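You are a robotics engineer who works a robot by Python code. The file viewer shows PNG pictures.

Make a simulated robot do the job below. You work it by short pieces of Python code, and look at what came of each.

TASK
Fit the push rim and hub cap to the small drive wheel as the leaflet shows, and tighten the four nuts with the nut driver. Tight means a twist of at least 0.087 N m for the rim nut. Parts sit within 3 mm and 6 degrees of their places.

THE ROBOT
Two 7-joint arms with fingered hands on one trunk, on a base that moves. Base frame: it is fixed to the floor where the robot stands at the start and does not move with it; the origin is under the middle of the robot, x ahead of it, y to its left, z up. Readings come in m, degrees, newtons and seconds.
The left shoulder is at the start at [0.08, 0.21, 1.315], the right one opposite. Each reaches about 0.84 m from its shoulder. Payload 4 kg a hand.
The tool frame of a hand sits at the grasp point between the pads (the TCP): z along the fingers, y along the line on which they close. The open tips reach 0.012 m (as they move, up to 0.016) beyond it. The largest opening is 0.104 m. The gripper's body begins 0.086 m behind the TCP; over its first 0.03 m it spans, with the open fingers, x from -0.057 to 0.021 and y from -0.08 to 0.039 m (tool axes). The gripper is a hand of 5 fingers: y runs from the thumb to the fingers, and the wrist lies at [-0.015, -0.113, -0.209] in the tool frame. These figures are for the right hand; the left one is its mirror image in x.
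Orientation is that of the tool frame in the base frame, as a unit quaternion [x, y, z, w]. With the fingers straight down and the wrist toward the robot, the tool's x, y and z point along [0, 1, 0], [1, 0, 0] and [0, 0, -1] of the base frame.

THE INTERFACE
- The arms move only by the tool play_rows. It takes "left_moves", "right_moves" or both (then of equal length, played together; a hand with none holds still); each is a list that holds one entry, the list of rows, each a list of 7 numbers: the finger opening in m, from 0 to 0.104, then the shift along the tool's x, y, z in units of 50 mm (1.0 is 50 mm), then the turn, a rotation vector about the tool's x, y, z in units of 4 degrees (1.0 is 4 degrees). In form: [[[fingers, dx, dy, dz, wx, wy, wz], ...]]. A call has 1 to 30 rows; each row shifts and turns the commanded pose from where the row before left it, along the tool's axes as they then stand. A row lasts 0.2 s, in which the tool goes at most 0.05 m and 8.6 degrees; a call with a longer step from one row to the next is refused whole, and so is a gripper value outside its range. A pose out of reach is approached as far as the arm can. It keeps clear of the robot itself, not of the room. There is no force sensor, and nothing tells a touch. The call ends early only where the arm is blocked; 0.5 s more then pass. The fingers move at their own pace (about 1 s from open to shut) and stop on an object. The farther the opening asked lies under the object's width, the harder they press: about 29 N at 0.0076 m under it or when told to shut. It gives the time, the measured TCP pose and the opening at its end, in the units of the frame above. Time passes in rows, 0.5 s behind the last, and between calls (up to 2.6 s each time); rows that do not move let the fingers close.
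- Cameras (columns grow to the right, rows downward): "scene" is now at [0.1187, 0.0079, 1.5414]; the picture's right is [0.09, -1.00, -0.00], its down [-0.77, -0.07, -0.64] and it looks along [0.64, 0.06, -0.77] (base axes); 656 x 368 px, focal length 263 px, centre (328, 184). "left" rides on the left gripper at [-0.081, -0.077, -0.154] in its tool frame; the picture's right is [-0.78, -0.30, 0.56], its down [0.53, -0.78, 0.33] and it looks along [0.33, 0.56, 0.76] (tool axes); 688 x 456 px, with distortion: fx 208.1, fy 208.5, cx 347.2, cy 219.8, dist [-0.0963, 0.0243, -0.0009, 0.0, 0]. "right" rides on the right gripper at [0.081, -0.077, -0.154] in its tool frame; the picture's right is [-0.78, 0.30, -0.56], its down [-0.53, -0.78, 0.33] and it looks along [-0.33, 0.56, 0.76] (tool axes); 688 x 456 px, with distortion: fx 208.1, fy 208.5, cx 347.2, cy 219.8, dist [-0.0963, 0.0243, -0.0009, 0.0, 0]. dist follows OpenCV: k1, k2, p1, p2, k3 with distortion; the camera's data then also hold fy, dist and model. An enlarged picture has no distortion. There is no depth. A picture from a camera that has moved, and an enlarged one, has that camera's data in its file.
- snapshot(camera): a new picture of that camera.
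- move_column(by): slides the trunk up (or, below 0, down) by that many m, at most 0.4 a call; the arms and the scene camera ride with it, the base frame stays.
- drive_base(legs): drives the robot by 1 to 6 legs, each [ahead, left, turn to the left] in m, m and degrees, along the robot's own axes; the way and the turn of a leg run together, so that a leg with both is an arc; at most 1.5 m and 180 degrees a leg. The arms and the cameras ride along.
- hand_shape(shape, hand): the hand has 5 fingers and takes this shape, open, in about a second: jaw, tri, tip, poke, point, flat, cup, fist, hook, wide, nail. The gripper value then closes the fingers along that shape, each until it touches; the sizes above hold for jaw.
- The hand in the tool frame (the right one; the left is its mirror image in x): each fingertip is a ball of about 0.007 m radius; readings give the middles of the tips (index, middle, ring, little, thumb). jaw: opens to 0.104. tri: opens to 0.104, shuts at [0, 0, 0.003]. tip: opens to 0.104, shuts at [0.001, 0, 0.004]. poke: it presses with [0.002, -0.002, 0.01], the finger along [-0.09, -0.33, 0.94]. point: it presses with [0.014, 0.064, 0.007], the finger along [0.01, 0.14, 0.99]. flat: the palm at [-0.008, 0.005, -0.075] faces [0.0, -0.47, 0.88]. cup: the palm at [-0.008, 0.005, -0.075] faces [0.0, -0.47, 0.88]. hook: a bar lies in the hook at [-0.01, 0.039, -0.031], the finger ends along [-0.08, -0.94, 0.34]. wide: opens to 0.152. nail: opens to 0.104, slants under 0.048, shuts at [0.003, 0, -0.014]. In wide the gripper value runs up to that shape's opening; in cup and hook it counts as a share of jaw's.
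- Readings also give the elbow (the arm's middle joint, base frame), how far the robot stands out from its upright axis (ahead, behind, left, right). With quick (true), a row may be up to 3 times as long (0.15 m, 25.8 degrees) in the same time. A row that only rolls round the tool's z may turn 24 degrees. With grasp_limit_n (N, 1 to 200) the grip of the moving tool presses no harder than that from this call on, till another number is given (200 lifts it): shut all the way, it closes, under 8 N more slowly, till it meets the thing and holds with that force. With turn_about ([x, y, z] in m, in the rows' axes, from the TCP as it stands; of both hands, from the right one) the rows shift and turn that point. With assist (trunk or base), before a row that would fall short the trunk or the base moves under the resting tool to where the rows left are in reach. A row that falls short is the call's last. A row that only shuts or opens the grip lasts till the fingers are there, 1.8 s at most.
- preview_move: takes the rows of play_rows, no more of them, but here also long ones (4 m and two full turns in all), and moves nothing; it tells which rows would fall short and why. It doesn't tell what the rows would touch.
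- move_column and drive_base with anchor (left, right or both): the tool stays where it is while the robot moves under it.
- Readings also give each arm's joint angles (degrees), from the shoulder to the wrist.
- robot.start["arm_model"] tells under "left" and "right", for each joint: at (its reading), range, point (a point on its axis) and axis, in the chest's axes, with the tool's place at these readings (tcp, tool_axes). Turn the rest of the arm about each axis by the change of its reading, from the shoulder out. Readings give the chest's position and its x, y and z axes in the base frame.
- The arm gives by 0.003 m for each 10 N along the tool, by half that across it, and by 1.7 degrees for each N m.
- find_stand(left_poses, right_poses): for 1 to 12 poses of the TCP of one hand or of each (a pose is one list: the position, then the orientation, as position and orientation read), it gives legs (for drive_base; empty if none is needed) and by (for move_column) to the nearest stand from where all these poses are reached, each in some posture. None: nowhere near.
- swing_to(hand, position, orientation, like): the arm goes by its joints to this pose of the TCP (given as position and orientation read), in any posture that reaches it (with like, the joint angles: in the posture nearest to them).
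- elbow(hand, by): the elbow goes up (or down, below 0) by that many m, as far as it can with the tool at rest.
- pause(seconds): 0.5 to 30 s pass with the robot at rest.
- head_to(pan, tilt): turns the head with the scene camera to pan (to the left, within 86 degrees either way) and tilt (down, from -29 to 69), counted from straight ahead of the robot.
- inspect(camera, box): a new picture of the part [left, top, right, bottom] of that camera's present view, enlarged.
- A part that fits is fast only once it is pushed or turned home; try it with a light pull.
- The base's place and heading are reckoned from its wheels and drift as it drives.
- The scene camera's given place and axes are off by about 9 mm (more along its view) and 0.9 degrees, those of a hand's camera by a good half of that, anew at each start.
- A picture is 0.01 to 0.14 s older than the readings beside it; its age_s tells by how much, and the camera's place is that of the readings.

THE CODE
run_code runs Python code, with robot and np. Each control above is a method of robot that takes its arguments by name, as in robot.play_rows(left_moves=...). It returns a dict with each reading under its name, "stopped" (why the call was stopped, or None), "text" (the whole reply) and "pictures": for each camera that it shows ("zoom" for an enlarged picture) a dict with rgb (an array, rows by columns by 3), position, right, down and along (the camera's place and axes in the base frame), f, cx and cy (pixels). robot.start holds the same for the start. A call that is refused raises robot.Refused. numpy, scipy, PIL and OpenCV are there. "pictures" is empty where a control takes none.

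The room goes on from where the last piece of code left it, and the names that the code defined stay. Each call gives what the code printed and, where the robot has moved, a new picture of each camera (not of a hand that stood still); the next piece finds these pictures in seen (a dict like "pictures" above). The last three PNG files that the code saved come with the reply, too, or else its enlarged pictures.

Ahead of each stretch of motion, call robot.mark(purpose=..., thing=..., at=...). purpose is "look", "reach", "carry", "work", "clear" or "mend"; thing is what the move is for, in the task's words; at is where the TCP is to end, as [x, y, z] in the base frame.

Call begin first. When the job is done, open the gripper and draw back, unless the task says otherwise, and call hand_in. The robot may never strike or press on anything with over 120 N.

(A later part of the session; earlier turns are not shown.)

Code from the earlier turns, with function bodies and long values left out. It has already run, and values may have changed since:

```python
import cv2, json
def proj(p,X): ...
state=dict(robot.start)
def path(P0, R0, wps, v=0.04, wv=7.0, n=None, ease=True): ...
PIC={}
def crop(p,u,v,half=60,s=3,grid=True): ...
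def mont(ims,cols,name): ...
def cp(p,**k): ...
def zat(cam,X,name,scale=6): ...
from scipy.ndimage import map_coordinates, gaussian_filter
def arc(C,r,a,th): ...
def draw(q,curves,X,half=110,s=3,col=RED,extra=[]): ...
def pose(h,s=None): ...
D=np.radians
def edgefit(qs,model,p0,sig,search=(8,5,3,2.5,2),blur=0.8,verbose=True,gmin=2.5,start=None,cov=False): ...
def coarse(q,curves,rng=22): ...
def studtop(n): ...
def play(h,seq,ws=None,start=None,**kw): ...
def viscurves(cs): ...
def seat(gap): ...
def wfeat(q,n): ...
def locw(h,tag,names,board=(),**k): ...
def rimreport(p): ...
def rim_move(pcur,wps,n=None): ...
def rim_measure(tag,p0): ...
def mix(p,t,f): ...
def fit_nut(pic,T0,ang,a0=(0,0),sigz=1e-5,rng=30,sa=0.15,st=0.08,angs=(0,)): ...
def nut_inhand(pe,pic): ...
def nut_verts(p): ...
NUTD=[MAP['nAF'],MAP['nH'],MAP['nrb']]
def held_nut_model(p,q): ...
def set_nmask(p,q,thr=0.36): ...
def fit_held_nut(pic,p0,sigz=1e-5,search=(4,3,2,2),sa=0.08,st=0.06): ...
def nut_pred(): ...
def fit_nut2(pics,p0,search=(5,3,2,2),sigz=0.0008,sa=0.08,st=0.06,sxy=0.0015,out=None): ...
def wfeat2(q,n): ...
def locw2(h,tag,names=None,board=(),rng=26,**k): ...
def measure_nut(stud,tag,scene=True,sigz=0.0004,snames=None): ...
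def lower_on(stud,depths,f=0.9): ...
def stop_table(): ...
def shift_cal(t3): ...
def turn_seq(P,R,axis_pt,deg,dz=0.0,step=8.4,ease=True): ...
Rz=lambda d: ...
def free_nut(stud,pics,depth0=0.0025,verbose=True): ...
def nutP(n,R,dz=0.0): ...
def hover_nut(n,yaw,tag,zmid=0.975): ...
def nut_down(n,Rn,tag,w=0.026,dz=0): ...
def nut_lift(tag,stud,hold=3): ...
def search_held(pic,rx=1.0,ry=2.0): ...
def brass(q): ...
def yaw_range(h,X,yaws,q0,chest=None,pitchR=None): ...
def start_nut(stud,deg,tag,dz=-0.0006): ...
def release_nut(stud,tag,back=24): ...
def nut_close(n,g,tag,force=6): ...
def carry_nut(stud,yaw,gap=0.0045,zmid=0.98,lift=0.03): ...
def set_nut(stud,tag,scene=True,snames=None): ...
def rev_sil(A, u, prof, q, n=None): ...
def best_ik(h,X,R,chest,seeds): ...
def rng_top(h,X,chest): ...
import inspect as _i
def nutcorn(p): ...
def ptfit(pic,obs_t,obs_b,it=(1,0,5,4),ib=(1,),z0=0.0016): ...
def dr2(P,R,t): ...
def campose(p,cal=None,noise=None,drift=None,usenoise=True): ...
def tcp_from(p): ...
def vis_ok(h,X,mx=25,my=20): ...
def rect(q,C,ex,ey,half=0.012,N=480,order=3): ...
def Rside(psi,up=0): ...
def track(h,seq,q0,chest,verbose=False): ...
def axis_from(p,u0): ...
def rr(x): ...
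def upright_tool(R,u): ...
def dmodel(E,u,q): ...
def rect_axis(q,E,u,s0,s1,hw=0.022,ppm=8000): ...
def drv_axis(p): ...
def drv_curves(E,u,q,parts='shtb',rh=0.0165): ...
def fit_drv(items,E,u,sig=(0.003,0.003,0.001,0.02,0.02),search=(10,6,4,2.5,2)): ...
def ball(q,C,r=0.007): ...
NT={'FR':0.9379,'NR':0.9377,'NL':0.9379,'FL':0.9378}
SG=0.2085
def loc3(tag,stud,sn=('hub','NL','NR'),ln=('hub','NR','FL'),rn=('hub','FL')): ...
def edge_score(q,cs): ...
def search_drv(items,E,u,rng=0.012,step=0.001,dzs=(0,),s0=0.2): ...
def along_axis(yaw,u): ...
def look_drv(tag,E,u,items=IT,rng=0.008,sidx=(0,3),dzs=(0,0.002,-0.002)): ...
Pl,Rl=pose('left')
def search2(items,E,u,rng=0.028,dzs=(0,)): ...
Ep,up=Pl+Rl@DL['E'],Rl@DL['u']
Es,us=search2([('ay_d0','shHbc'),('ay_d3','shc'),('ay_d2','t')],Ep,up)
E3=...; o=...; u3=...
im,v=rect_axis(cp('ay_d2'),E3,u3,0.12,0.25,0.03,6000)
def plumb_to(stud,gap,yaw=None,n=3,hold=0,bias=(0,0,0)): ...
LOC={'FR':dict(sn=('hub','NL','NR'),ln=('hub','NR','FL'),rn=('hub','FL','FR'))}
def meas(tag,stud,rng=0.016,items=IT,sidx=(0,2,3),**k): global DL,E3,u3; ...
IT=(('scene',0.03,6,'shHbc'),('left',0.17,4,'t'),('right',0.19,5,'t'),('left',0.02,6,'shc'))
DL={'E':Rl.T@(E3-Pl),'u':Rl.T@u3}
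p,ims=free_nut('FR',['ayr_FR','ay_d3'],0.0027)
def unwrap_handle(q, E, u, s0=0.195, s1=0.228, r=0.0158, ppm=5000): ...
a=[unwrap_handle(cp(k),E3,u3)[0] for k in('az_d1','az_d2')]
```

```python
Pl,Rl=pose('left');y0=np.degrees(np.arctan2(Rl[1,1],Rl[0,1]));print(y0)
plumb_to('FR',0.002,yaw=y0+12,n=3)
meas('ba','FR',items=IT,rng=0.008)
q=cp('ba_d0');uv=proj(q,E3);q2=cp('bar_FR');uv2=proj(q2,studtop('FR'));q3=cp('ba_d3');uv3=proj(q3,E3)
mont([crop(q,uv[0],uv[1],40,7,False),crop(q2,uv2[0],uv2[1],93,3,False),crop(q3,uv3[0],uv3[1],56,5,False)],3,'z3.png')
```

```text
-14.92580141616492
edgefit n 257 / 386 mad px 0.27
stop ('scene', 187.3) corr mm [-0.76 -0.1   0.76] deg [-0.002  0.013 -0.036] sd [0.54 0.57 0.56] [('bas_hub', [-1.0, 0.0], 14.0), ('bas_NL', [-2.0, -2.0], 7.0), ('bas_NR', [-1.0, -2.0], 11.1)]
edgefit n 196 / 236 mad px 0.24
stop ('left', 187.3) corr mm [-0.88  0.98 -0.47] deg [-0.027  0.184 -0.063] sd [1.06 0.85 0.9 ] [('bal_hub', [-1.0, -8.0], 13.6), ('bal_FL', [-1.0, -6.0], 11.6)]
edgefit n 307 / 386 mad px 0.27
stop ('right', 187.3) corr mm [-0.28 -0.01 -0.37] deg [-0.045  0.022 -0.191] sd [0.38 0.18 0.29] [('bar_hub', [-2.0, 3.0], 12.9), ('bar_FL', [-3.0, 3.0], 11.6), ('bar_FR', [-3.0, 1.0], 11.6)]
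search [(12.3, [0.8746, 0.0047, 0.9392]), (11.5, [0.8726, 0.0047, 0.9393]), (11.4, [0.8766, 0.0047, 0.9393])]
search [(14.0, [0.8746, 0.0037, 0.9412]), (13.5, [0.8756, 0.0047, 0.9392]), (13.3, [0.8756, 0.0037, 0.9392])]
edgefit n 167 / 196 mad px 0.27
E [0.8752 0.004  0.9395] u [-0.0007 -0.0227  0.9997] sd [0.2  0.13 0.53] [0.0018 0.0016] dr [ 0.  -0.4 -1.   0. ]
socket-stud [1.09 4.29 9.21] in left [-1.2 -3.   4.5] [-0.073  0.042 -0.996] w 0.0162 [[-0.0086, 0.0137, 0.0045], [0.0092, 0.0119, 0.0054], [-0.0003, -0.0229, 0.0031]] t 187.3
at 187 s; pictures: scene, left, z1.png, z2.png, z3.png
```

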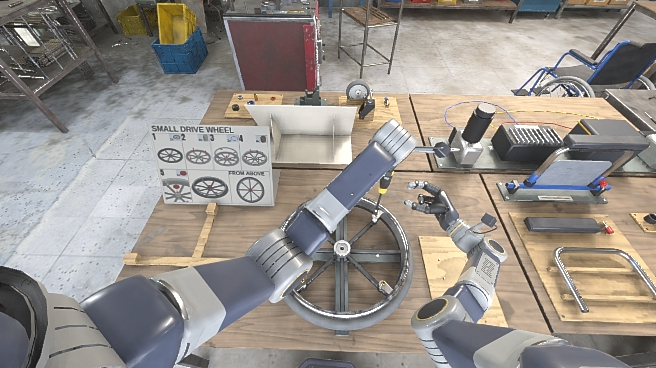

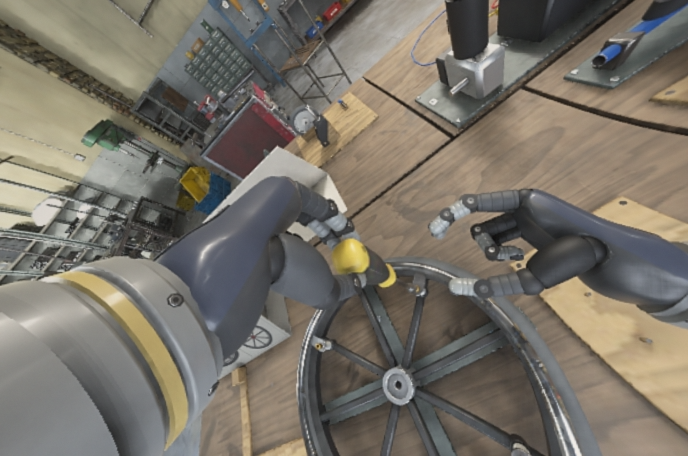

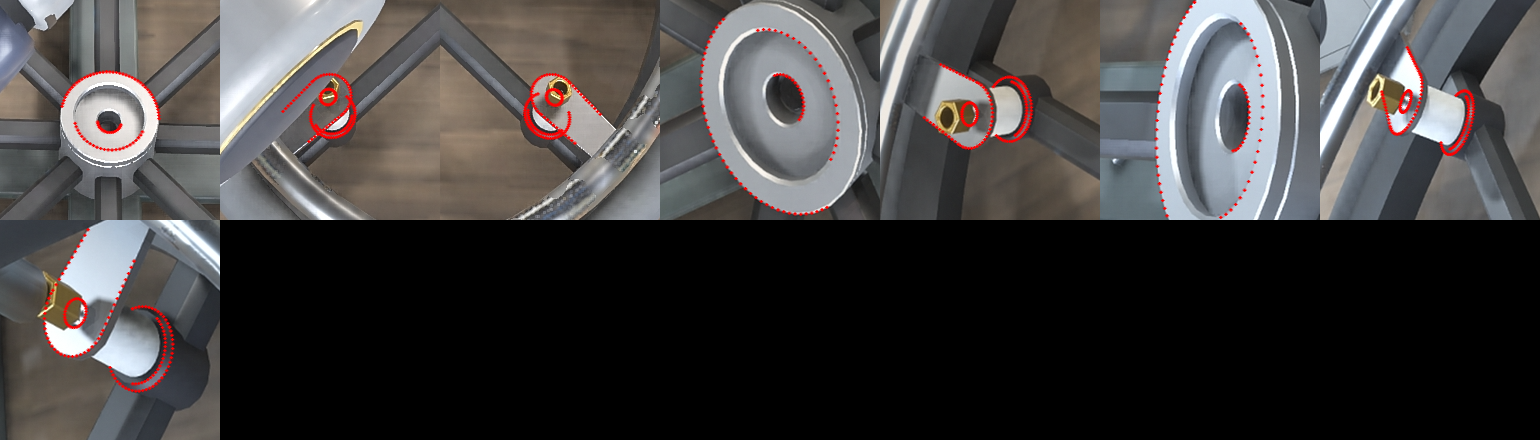

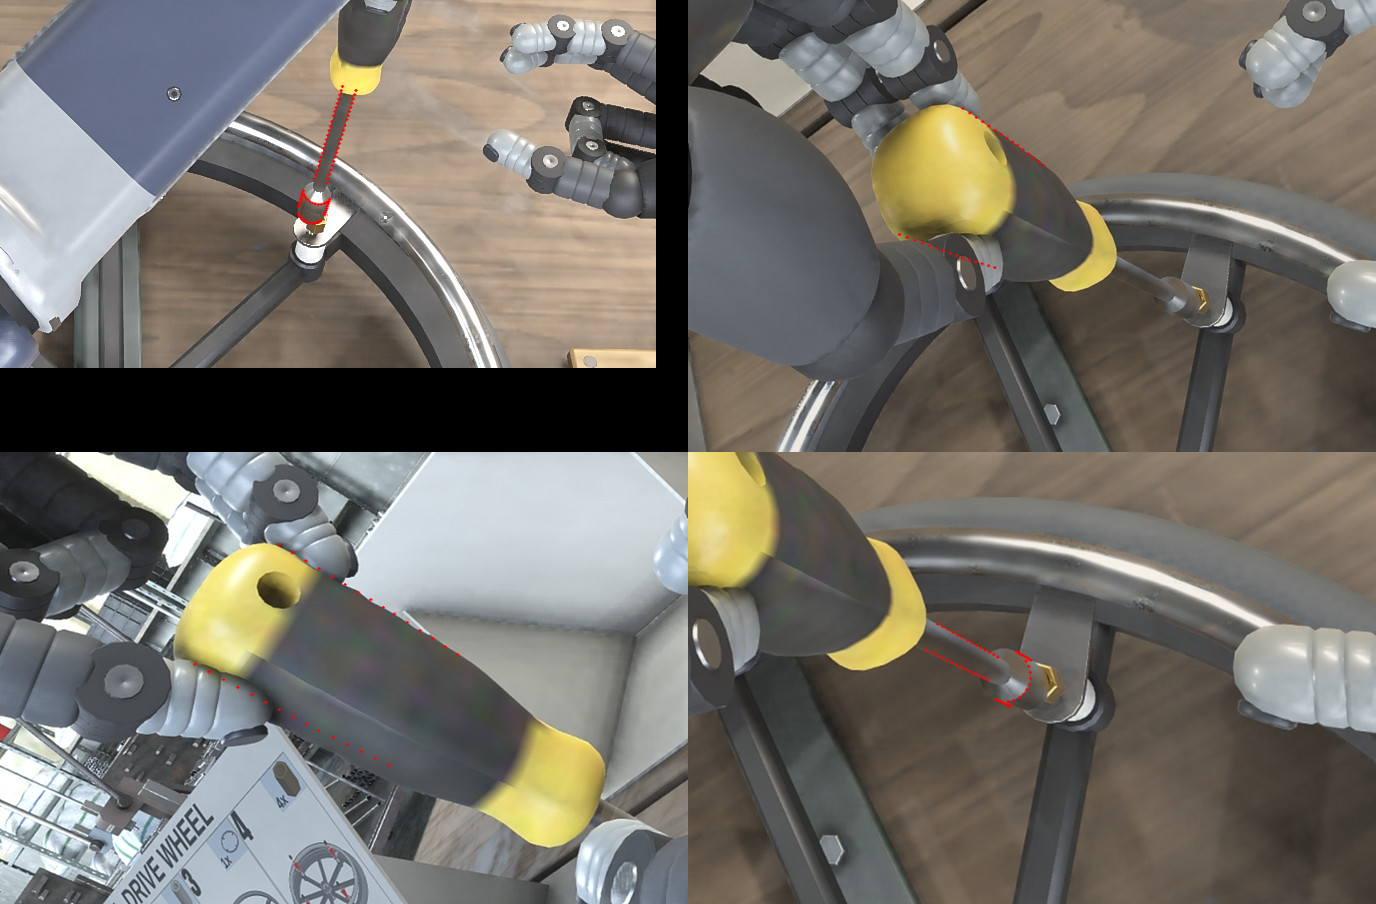

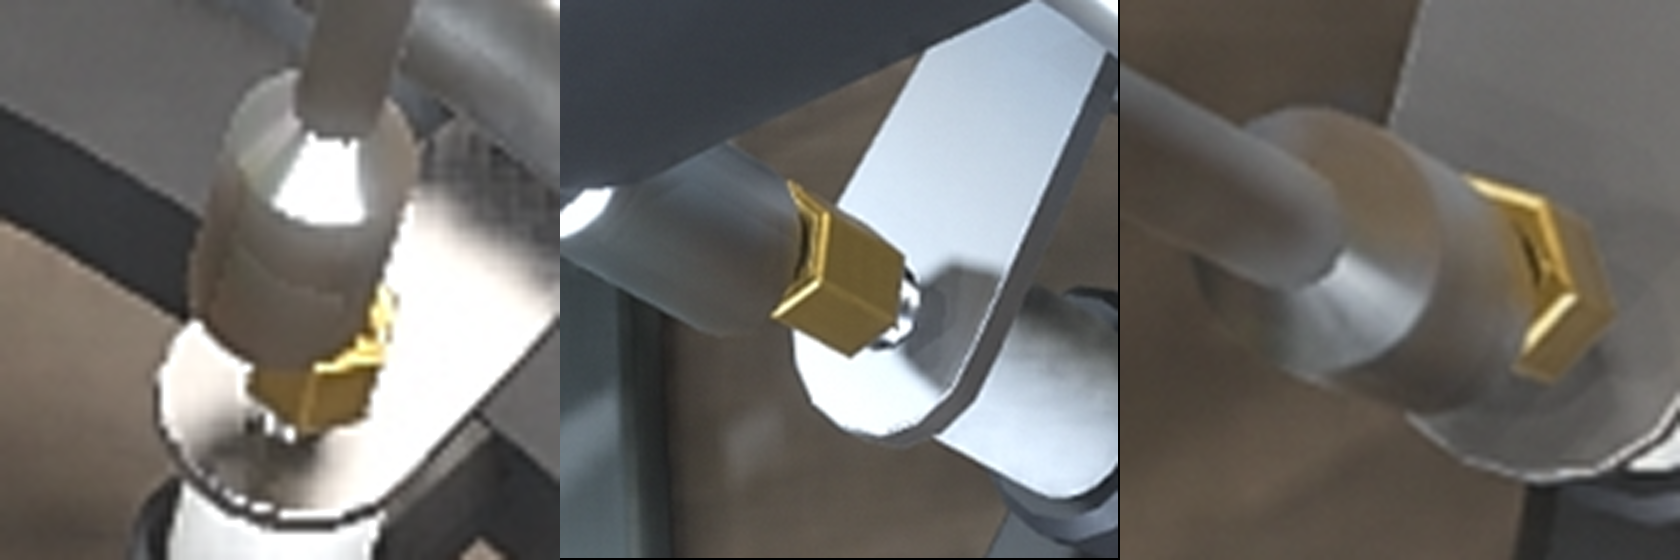

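```python
Pl,Rl=pose('left');RL=upright_tool(Rl,DL['u']);S=studtop('FR')
def Pfor(gap,stud='FR',RLx=None):return np.r_[studtop(stud)[:2],NT[stud]+gap]-(RL if RLx is None else RLx)@DL['E']
seq=path(Pl,Rl,[(Pfor(0.0022),RL)],n=2,ease=False)+[(Pfor(0.0018),RL),(Pfor(-0.0005),RL),(Pfor(-0.003),RL)]
play('left',seq)
meas('bb','FR',items=IT,rng=0.008);print('hand err',((pose('left')[0]-seq[-1][0])*1000).round(1))
def closeups(tag,stud,cams=(('scene','_d0',40,7),('right',None,93,3),('left','_d3',56,5))):
    ims=[]
    for c,sfx,h,s in cams:
        k=tag+sfx if sfx else f'{tag}{c[0]}_{stud}'
        if k not in PIC:continue
        q=cp(k);uv=proj(q,studtop(stud)+[0,0,0.006]);ims.append(crop(q,uv[0],uv[1],h,s,False))
    mont(ims,3,'z3.png')
closeups('bb','FR')
```

```text
edgefit n 258 / 386 mad px 0.29
stop ('scene', 188.6) corr mm [-0.69 -0.06  0.52] deg [ 0.001  0.014 -0.038] sd [0.54 0.57 0.56] [('bbs_hub', [-1.0, 0.0], 14.0), ('bbs_NL', [-2.0, -2.0], 6.9), ('bbs_NR', [-1.0, -2.0], 11.2)]
edgefit n 197 / 236 mad px 0.25
stop ('left', 188.6) corr mm [-2.1  -1.07 -0.  ] deg [-0.131  0.279 -0.06 ] sd [1.05 0.85 0.89] [('bbl_hub', [-11.0, -14.0], 12.3), ('bbl_FL', [-8.0, -9.0], 11.8)]
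edgefit n 300 / 386 mad px 0.25
stop ('right', 188.6) corr mm [-0.47  0.86 -0.66] deg [-0.064 -0.003 -0.088] sd [0.38 0.18 0.29] [('bbr_hub', [-1.0, -1.0], 12.9), ('bbr_FL', [-2.0, 0.0], 11.3), ('bbr_FR', [-1.0, -2.0], 11.0)]
search [(12.4, [0.8739, -0.0002, 0.9393]), (11.7, [0.8719, 0.0018, 0.9393]), (11.6, [0.8739, 0.0018, 0.9393])]
search [(13.7, [0.8759, 0.0008, 0.9373]), (13.7, [0.8749, 0.0008, 0.9413]), (13.3, [0.8739, 0.0008, 0.9413])]
edgefit n 162 / 196 mad px 0.28
E [0.8757 0.0007 0.9388] u [-0.0047 -0.0051  1.    ] sd [0.2  0.13 0.54] [0.0018 0.0016] dr [ 0.  -0.4 -0.9  0. ]
socket-stud [1.6  0.96 8.51] in left [-1.2 -3.1  5.1] [-0.077  0.042 -0.996] w 0.0164 [[-0.0086, 0.0137, 0.0045], [0.0093, 0.012, 0.0042], [-0.0003, -0.0229, 0.0031]] t 188.6
hand err [ 0.7 -0.1  4.4]
at 189 s; pictures: scene, z1.png, z2.png, z3.png
```

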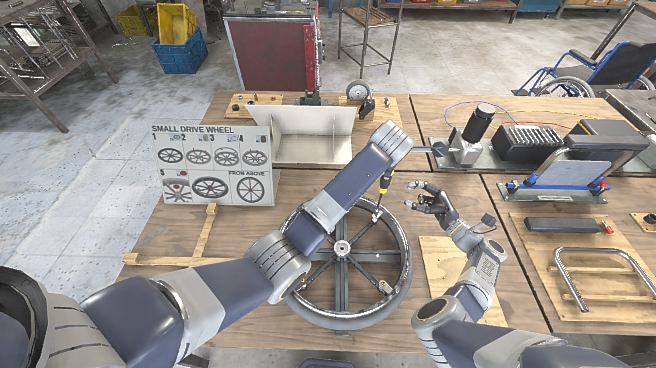

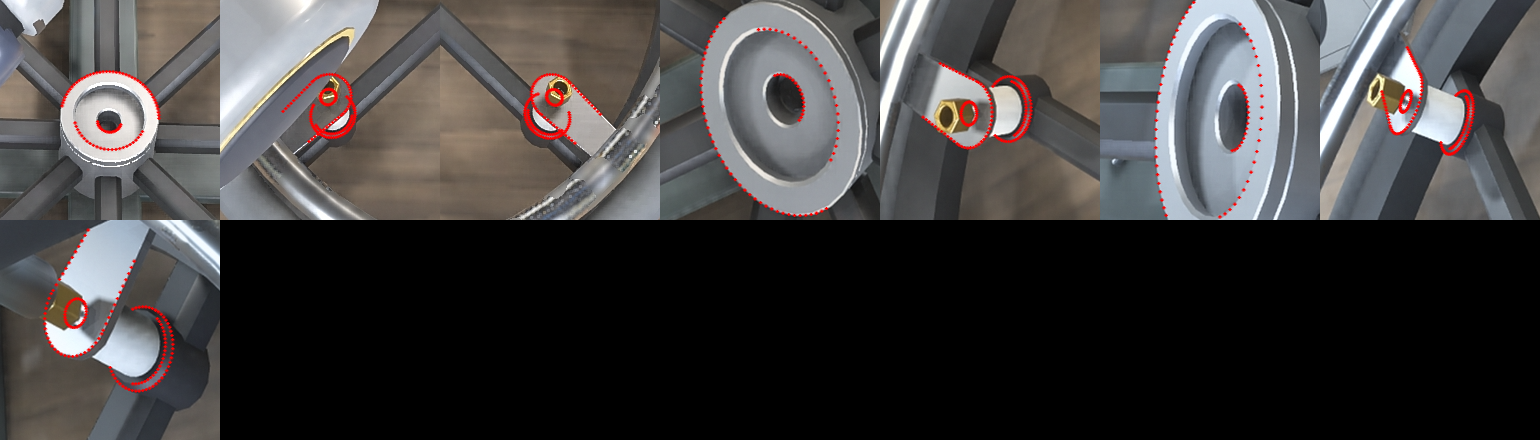

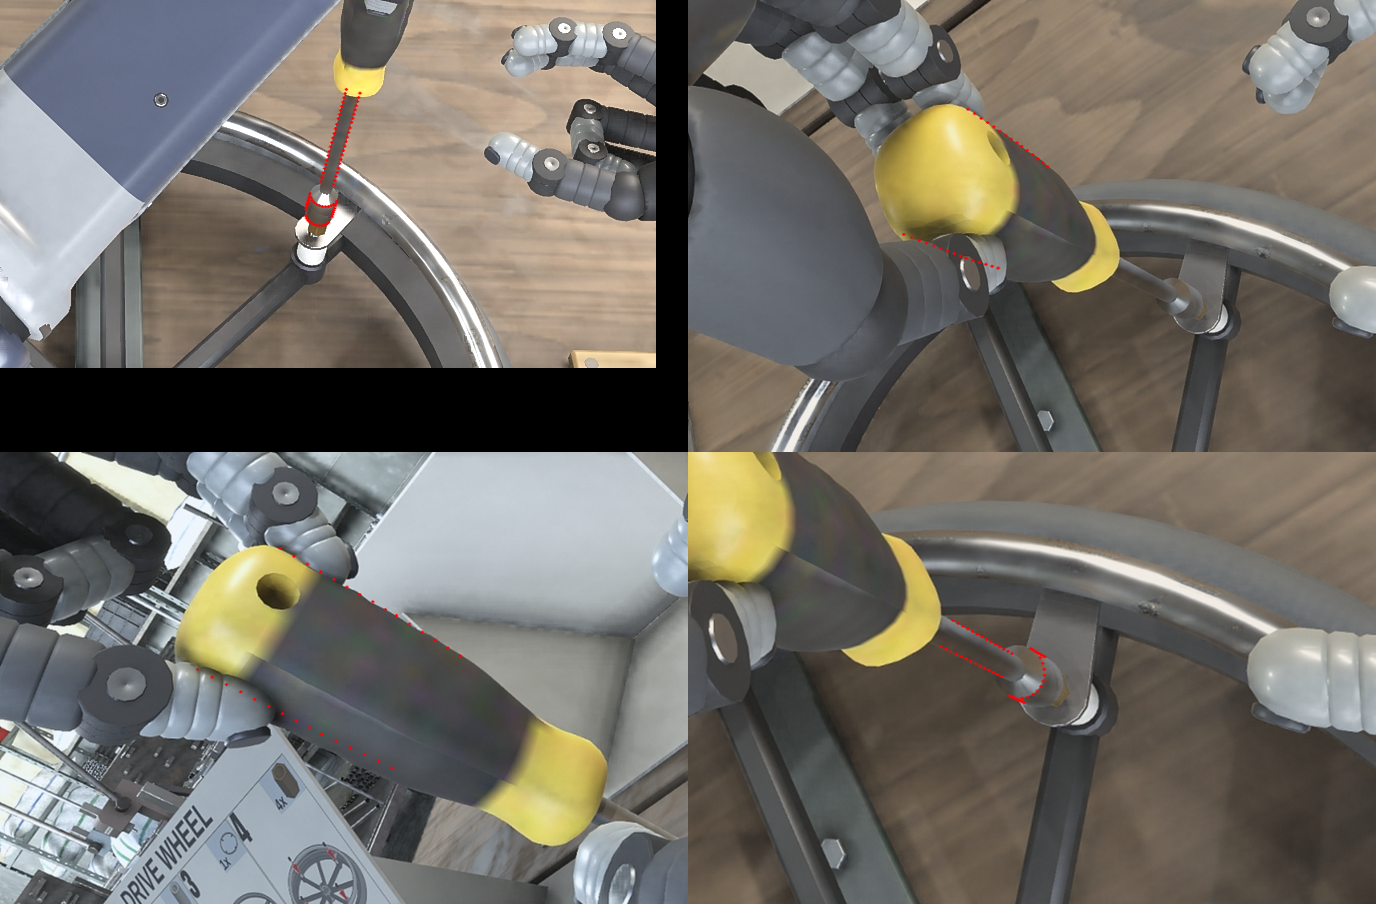

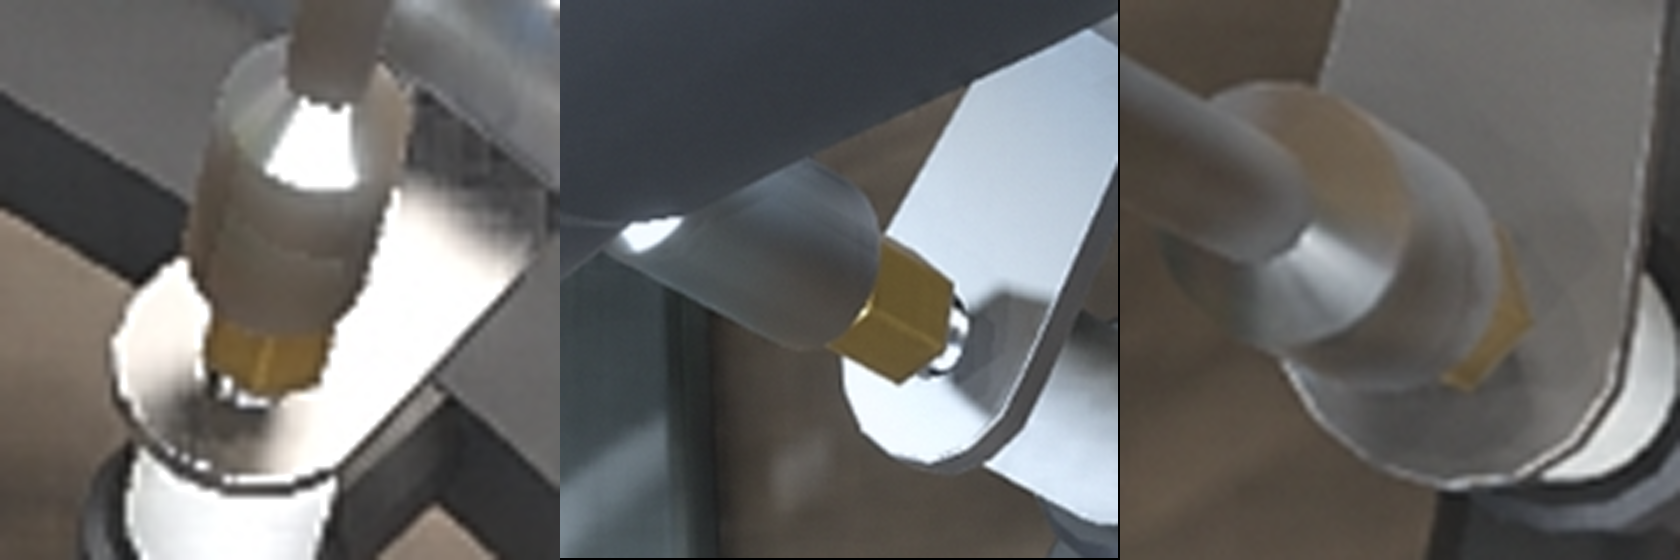

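```python
def fit_socket(items,E,u,sig=(0.001,0.001,0.001),search=(4,2.5,2)):
    qs=[dict(cp(k),parts=pa) for k,pa in items]
    def model(p,q):return drv_curves(np.array(p[:3]),u,q,q['parts'])
    p,sd=edgefit(qs,model,E,sig,search=search,cov=True,gmin=1.5)
    return p,sd,[draw(q,model(p,q),p+[0,0,0.005],*((40,7) if q['cam']=='scene' else (93,3) if q['cam']=='right' else (56,5))) for q in qs]
i1=locw2('scene','bb',['hub','NL','NR','FR']);i2=locw2('left','bb',['hub','FL','FR'],rng=30,sp=0.002,sr=0.2)
p,sd,ims=fit_socket([('bb_d0','sbch'),('bbr_FR','sb'),('bb_d3','sbch')],E3,u3)
print(((p-studtop('FR'))*1000).round(2),(sd*1000).round(2));mont(ims,3,'z3.png')
```

```text
edgefit n 335 / 536 mad px 0.28
stop ('scene', 188.6) corr mm [-0.68 -0.08  0.52] deg [ 0.001  0.015 -0.04 ] sd [0.5  0.56 0.54] [('bbs_hub', [-1.0, 0.0], 13.9), ('bbs_NL', [-2.0, -2.0], 7.0), ('bbs_NR', [-1.0, -2.0], 10.8), ('bbs_FR', [-1.0, -1.0], 10.5)]
edgefit n 286 / 386 mad px 0.24
stop ('left', 188.6) corr mm [-2.04 -1.36 -0.71] deg [-0.051  0.302 -0.071] sd [0.88 0.56 0.43] [('bbl_hub', [-11.0, -14.0], 13.0), ('bbl_FL', [-8.0, -9.0], 11.8), ('bbl_FR', [-13.0, -10.0], 8.7)]
edgefit n 148 / 160 mad px 0.45
[1.17 0.93 7.68] [0.13 0.09 0.24]
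at 189 s; pictures: z3.png
```

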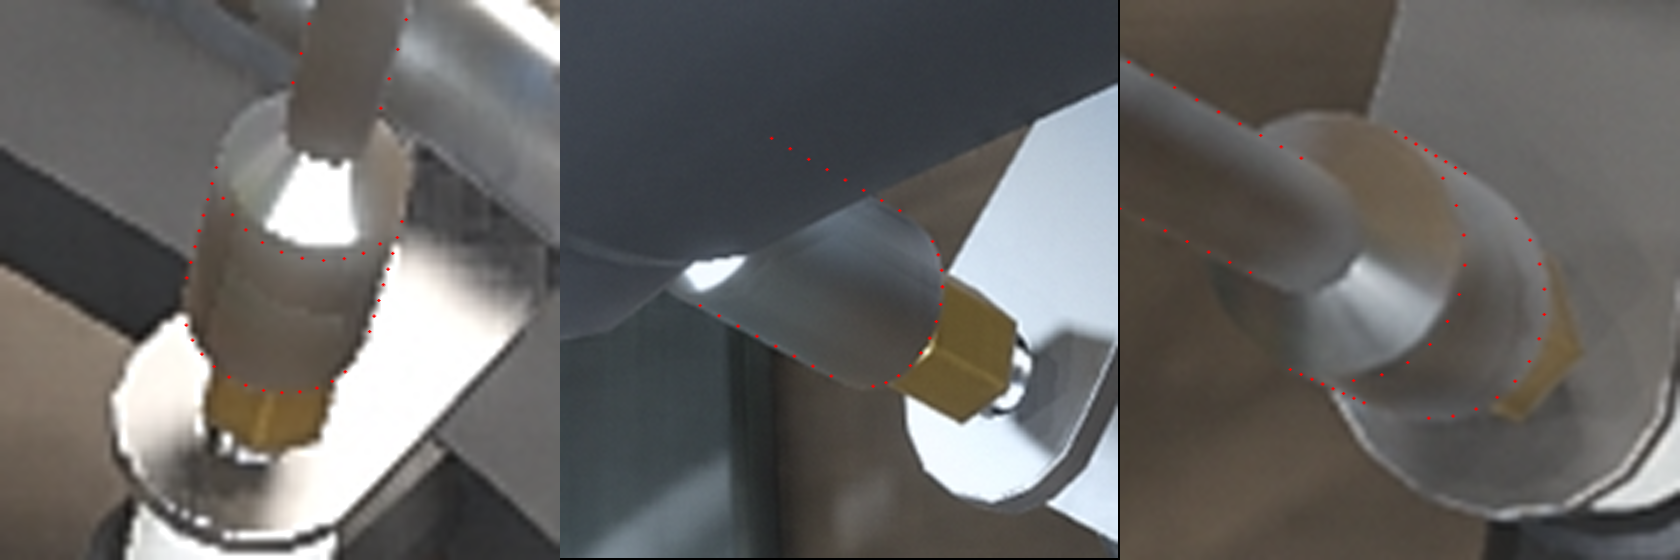

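```python
_src=_i.getsource(drv_curves).replace('E+0.020*u','E+0.0213*u').replace('E+0.2135*u','E+0.2115*u');exec(_src)
Pl,Rl=pose('left');off=p-studtop('FR');off[2]=0
robot.mark(purpose='work',thing='nut driver',at=Pl.tolist())
P1=Pl+[0,0,0.003]-off*0.5
seq=[(P1,Rl)];ax=np.r_[(p+SG*u3)[:2],0]-off*0.5
ts=turn_seq(P1,Rl,np.r_[ax[:2],P1[2]],-35,dz=-0.001,step=7)
seq+=[(a-off*0.6*(i+1)/len(ts),b) for i,(a,b) in enumerate(ts)]
play('left',seq)
LOC['FR']=dict(sn=('hub','NL','NR','FR'),ln=('hub','NR','FL','FR'),rn=('hub','FL','FR'))
meas('bc','FR',items=IT,rng=0.006);print('hand err',((pose('left')[0]-seq[-1][0])*1000).round(1))
p,sd,ims=fit_socket([('bc_d0','sbch'),('bcr_FR','sb'),('bc_d3','sbch')],E3,u3)
print(((p-studtop('FR'))*1000).round(2),(sd*1000).round(2));mont(ims,3,'z3.png')
```

```text
edgefit n 349 / 536 mad px 0.26
stop ('scene', 190.5) corr mm [-0.59 -0.08  0.42] deg [ 0.005  0.016 -0.05 ] sd [0.5  0.56 0.53] [('bcs_hub', [-1.0, 0.0], 14.0), ('bcs_NL', [-2.0, -1.0], 7.5), ('bcs_NR', [-1.0, -2.0], 11.0), ('bcs_FR', [-1.0, -1.0], 11.2)]
edgefit n 377 / 536 mad px 0.27
stop ('left', 190.5) corr mm [-1.94  1.01 -1.48] deg [-0.18   0.098 -0.158] sd [0.67 0.39 0.15] [('bcl_hub', [-10.0, -3.0], 13.3), ('bcl_NR', [-16.0, -10.0], 8.1), ('bcl_FL', [-8.0, -2.0], 12.6), ('bcl_FR', [-9.0, -3.0], 9.5)]
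edgefit n 301 / 386 mad px 0.24
stop ('right', 190.5) corr mm [-0.3   0.95 -0.61] deg [-0.075  0.005 -0.083] sd [0.38 0.18 0.29] [('bcr_hub', [-1.0, -1.0], 13.0), ('bcr_FL', [-2.0, 0.0], 11.7), ('bcr_FR', [-1.0, -2.0], 10.8)]
search [(14.5, [0.8738, 0.0004, 0.939]), (14.4, [0.8718, 0.0004, 0.939]), (14.3, [0.8698, 0.0004, 0.939])]
search [(17.2, [0.8728, -0.0006, 0.941]), (17.1, [0.8738, -0.0006, 0.939]), (16.9, [0.8748, -0.0006, 0.9371])]
edgefit n 174 / 196 mad px 0.27
E [ 0.8744 -0.0005  0.9391] u [-0.0163  0.0035  0.9999] sd [0.35 0.1  0.75] [0.0019 0.0008] dr [ 0.  -0.4 -0.4  0. ]
socket-stud [ 0.26 -0.27  8.8 ] in left [-1.6 -3.7  5.1] [-0.077  0.035 -0.996] w 0.0165 [[-0.0086, 0.0137, 0.0045], [0.0093, 0.012, 0.0042], [-0.0003, -0.0229, 0.0031]] t 190.5
hand err [-1.7  1.9 -1.1]
edgefit n 148 / 160 mad px 0.28
[ 0.3  -0.33  7.76] [0.13 0.07 0.26]
at 190 s; pictures: scene, left, z1.png, z2.png, z3.png
```

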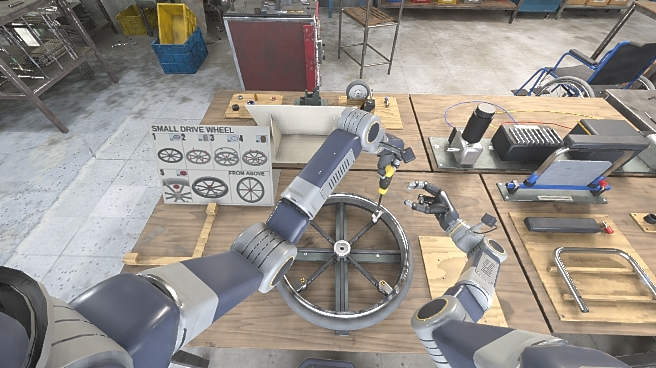

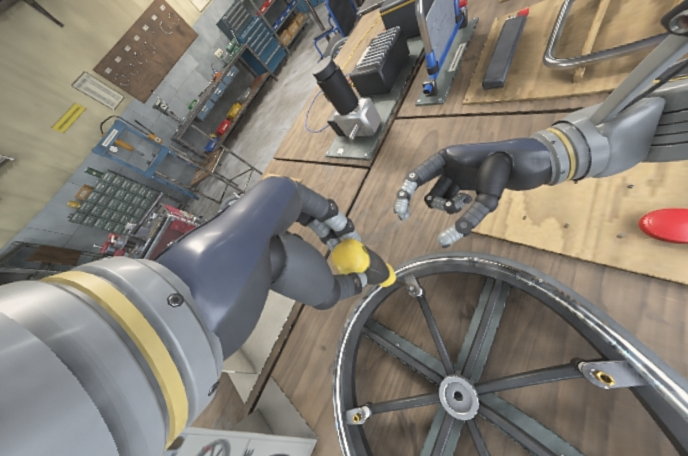

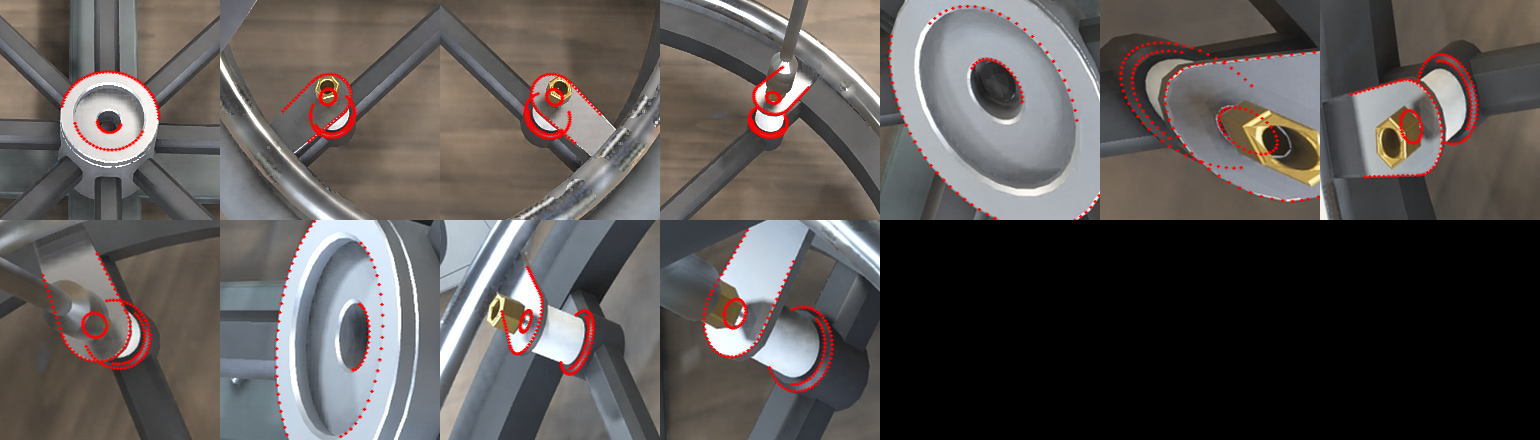

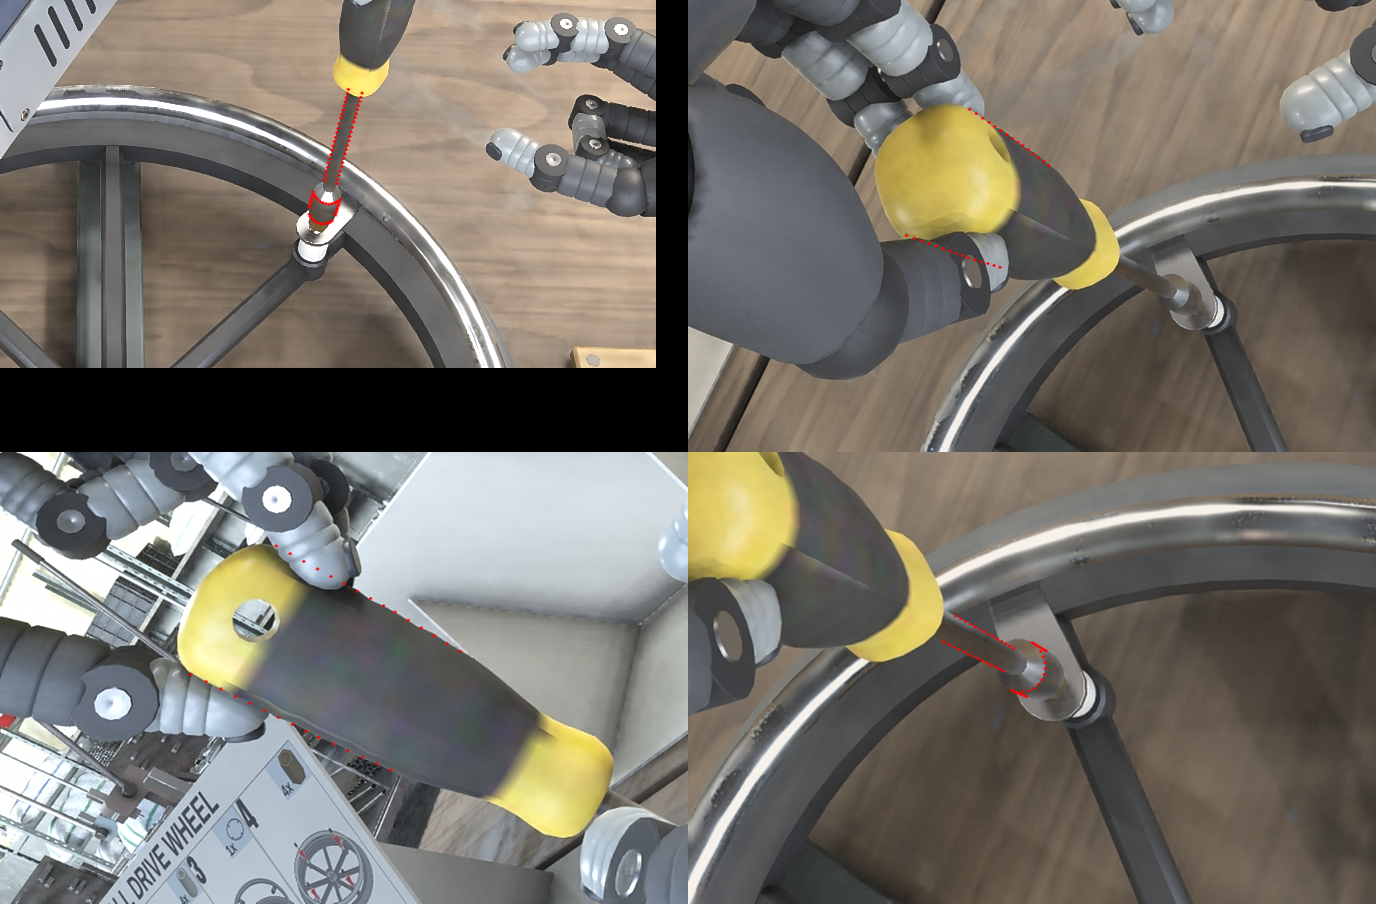

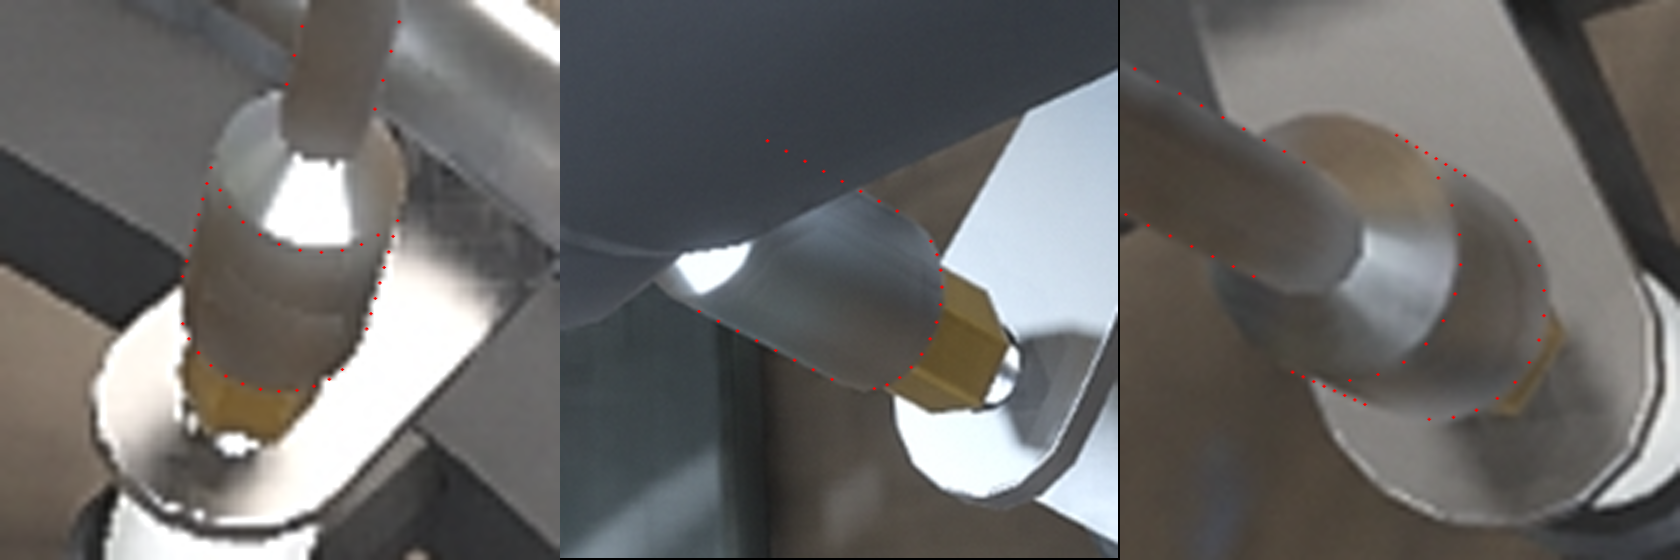

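```python
def nut_low(p,q):
    af,Hn,rb=NUTD;T=np.array(p[:3]);a=np.array([0,0,1.]);rc=af/np.cos(np.pi/6);th=p[3]+np.arange(7)*np.pi/3;ch=0.0004
    top=arc(T-0.0035*a,rc,a,th);bot=arc(T-(Hn-ch)*a,rc,a,th);nrm=arc(np.zeros(3),1,a,th[:6]+np.pi/6)
    vis=np.array([(q['position']-(top[i]+top[i+1])/2)@nrm[i]>0 for i in range(6)])
    out=[];s=np.linspace(0.1,0.9,8)[:,None]
    for i in range(6):
        out.append((bot[i]+s*(bot[i+1]-bot[i]),False,np.full(8,bool(vis[i]))))
        out.append((top[i]+s*(bot[i]-top[i]),False,np.full(8,bool(vis[i] or vis[i-1]))))
    return out
def nut_under(stud,pics,zt0,dzs=(-0.001,0,0.001),verbose=True):
    qs=[cp(x) for x in pics];S=studtop(stud);best=[]
    for a in range(0,60,2):
        for dd in dzs:
            p=np.r_[S[:2],zt0+dd,D(a)];best.append((sum(coarse(q,nut_low(p,q),1)[1] for q in qs),a,dd))
    sc,a,dd=max(best)
    p=edgefit(qs,nut_low,np.r_[S[:2],zt0+dd,D(a)],[0.0001,0.0001,0.001,0.1],search=(2.5,2,1.5),verbose=False,gmin=1.5)
    if verbose:print(stud,'depth mm',round((S[2]-p[2]+NUTD[1])*1000,2),'ang',round(np.degrees(p[3])%60,1),'score',round(sc,1))
    return p,[draw(q,viscurves(nut_low(p,q)),p[:3]-[0,0,0.006],*((32,7) if q['cam']=='scene' else (75,3) if q['cam']=='right' else (45,5))) for q in qs]
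pa,ia=nut_under('FR',['bbr_FR'],NT['FR']);pb,ib=nut_under('FR',['bcr_FR'],NT['FR']);pc,ic=nut_under('FR',['bcs_FR'],NT['FR'])
mont(ia+ib+ic,3,'z3.png')
Pl,Rl=pose('left');print(np.degrees(np.arctan2(Rl[1,1],Rl[0,1])),state['left_joint angles'],state["left joints allow a turn about the tool's z of"])
for dg in(-40,-50,-60):
    ts=turn_seq(Pl,Rl,np.r_[studtop('FR')[:2],Pl[2]],dg);Q,bad,dq,mar=track('left',ts,state['left_joint angles'],np.array(state['chest position']));print(dg,Q[-1].round(),bad)
for dg in(60,70,80):
    ts=turn_seq(Pl,Rl,np.r_[studtop('FR')[:2],Pl[2]],dg);Q,bad,dq,mar=track('left',ts,state['left_joint angles'],np.array(state['chest position']));print(dg,Q[-1].round(),bad)
```

```text
FR depth mm 2.88 ang 49.9 score 11.9
FR depth mm 2.97 ang 26.6 score 11.4
FR depth mm 2.45 ang 21.9 score 12.4
-37.960475933233525 [-22.3, 49.6, -11.2, 57.0, 16.3, -66.4, -5.4] [60.0, -90.0]
-40 [-19.  64.  -9.  29.  44. -73. -58.] 0
-50 [-20.  73.  -9.  12.  48. -74. -73.] 0
-60 [-21.  80.  -8.   3.  49. -75. -86.] 2
60 [-37.  55. -11.  46. -26. -81.  68.] 0
70 [-39.  60. -10.  38. -29. -85.  78.] 0
80 [-41.  65. -10.  27. -31. -87.  89.] 0
at 190 s; pictures: z3.png
```

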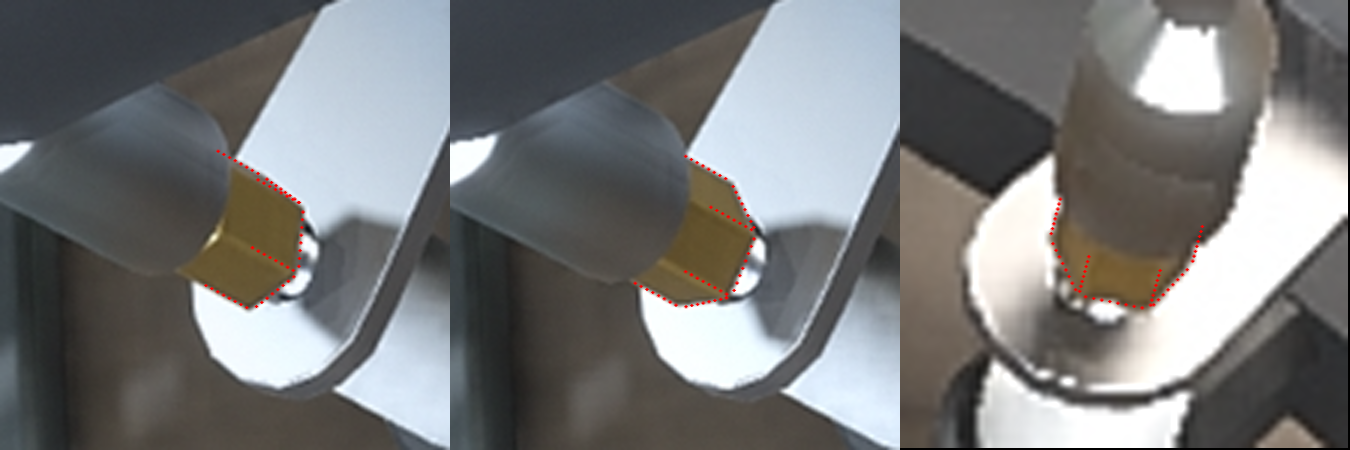

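```python
Pl,Rl=pose('left');Gp=E3+SG*u3
ts=turn_seq(Pl,Rl,np.r_[Gp[:2],Pl[2]],-42,dz=-0.0005)
play('left',ts)
LOC['FR']=dict(sn=('hub','NL','NR','FR'),ln=('hub','NR','FL','FR'),rn=('hub','FL','FR'))
meas('bd','FR',items=IT,rng=0.006);print('hand err',((pose('left')[0]-ts[-1][0])*1000).round(1))
p,sd,ims=fit_socket([('bd_d0','sbch'),('bdr_FR','sb'),('bd_d3','sbch')],E3,u3)
print(((p-studtop('FR'))*1000).round(2),(sd*1000).round(2));pb,ib=nut_under('FR',['bdr_FR'],NT['FR']);mont(ims+ib,4,'z3.png')
Pl,Rl=pose('left');print(np.degrees(np.arctan2(Rl[1,1],Rl[0,1])),state['left_joint angles'])
```

```text
edgefit n 343 / 536 mad px 0.26
stop ('scene', 192.2) corr mm [-0.56 -0.12  0.33] deg [ 0.006  0.015 -0.053] sd [0.5  0.56 0.53] [('bds_hub', [-1.0, 0.0], 14.0), ('bds_NL', [-2.0, -1.0], 7.6), ('bds_NR', [-1.0, -2.0], 11.0), ('bds_FR', [-1.0, -1.0], 11.0)]
edgefit n 290 / 386 mad px 0.29
stop ('left', 192.2) corr mm [-1.09  2.85 -1.  ] deg [ 0.002  0.264 -0.086] sd [0.69 0.76 0.21] [('bdl_hub', [-21.0, -13.0], 12.2), ('bdl_NR', [-22.0, -8.0], 8.2), ('bdl_FR', [-13.0, -8.0], 11.5)]
edgefit n 300 / 386 mad px 0.25
stop ('right', 192.2) corr mm [-0.29  0.96 -0.65] deg [-0.071  0.012 -0.083] sd [0.38 0.18 0.29] [('bdr_hub', [-1.0, 0.0], 12.8), ('bdr_FL', [-2.0, 0.0], 11.5), ('bdr_FR', [-1.0, -2.0], 10.9)]
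search [(18.2, [0.873, 0.0001, 0.9388]), (16.5, [0.875, -0.0019, 0.9388]), (14.3, [0.871, 0.0021, 0.9388])]
search [(18.6, [0.874, -0.0009, 0.9368]), (18.6, [0.874, -0.0009, 0.9388]), (18.2, [0.873, 0.0001, 0.9408])]
edgefit n 174 / 196 mad px 0.26
E [ 0.8738 -0.0006  0.9386] u [-0.0096  0.0071  0.9999] sd [0.24 0.18 0.62] [0.0013 0.0012] dr [ 0.  -0.1  0.5  0. ]
socket-stud [-0.36 -0.36  8.37] in left [-1.4 -3.6  5.2] [-0.081  0.04  -0.996] w 0.0157 [[-0.0093, 0.0127, 0.0054], [0.0087, 0.0128, 0.0045], [-0.0003, -0.0229, 0.0031]] t 192.2
hand err [0.6 0.7 0.2]
edgefit n 149 / 160 mad px 0.25
[-0.31 -0.42  7.77] [0.09 0.07 0.26]
FR depth mm 3.04 ang 42.8 score 12.3
-80.01766916859212 [-19.5, 66.0, -8.7, 26.5, 43.9, -74.0, -60.1]
at 192 s; pictures: scene, left, z1.png, z2.png
```

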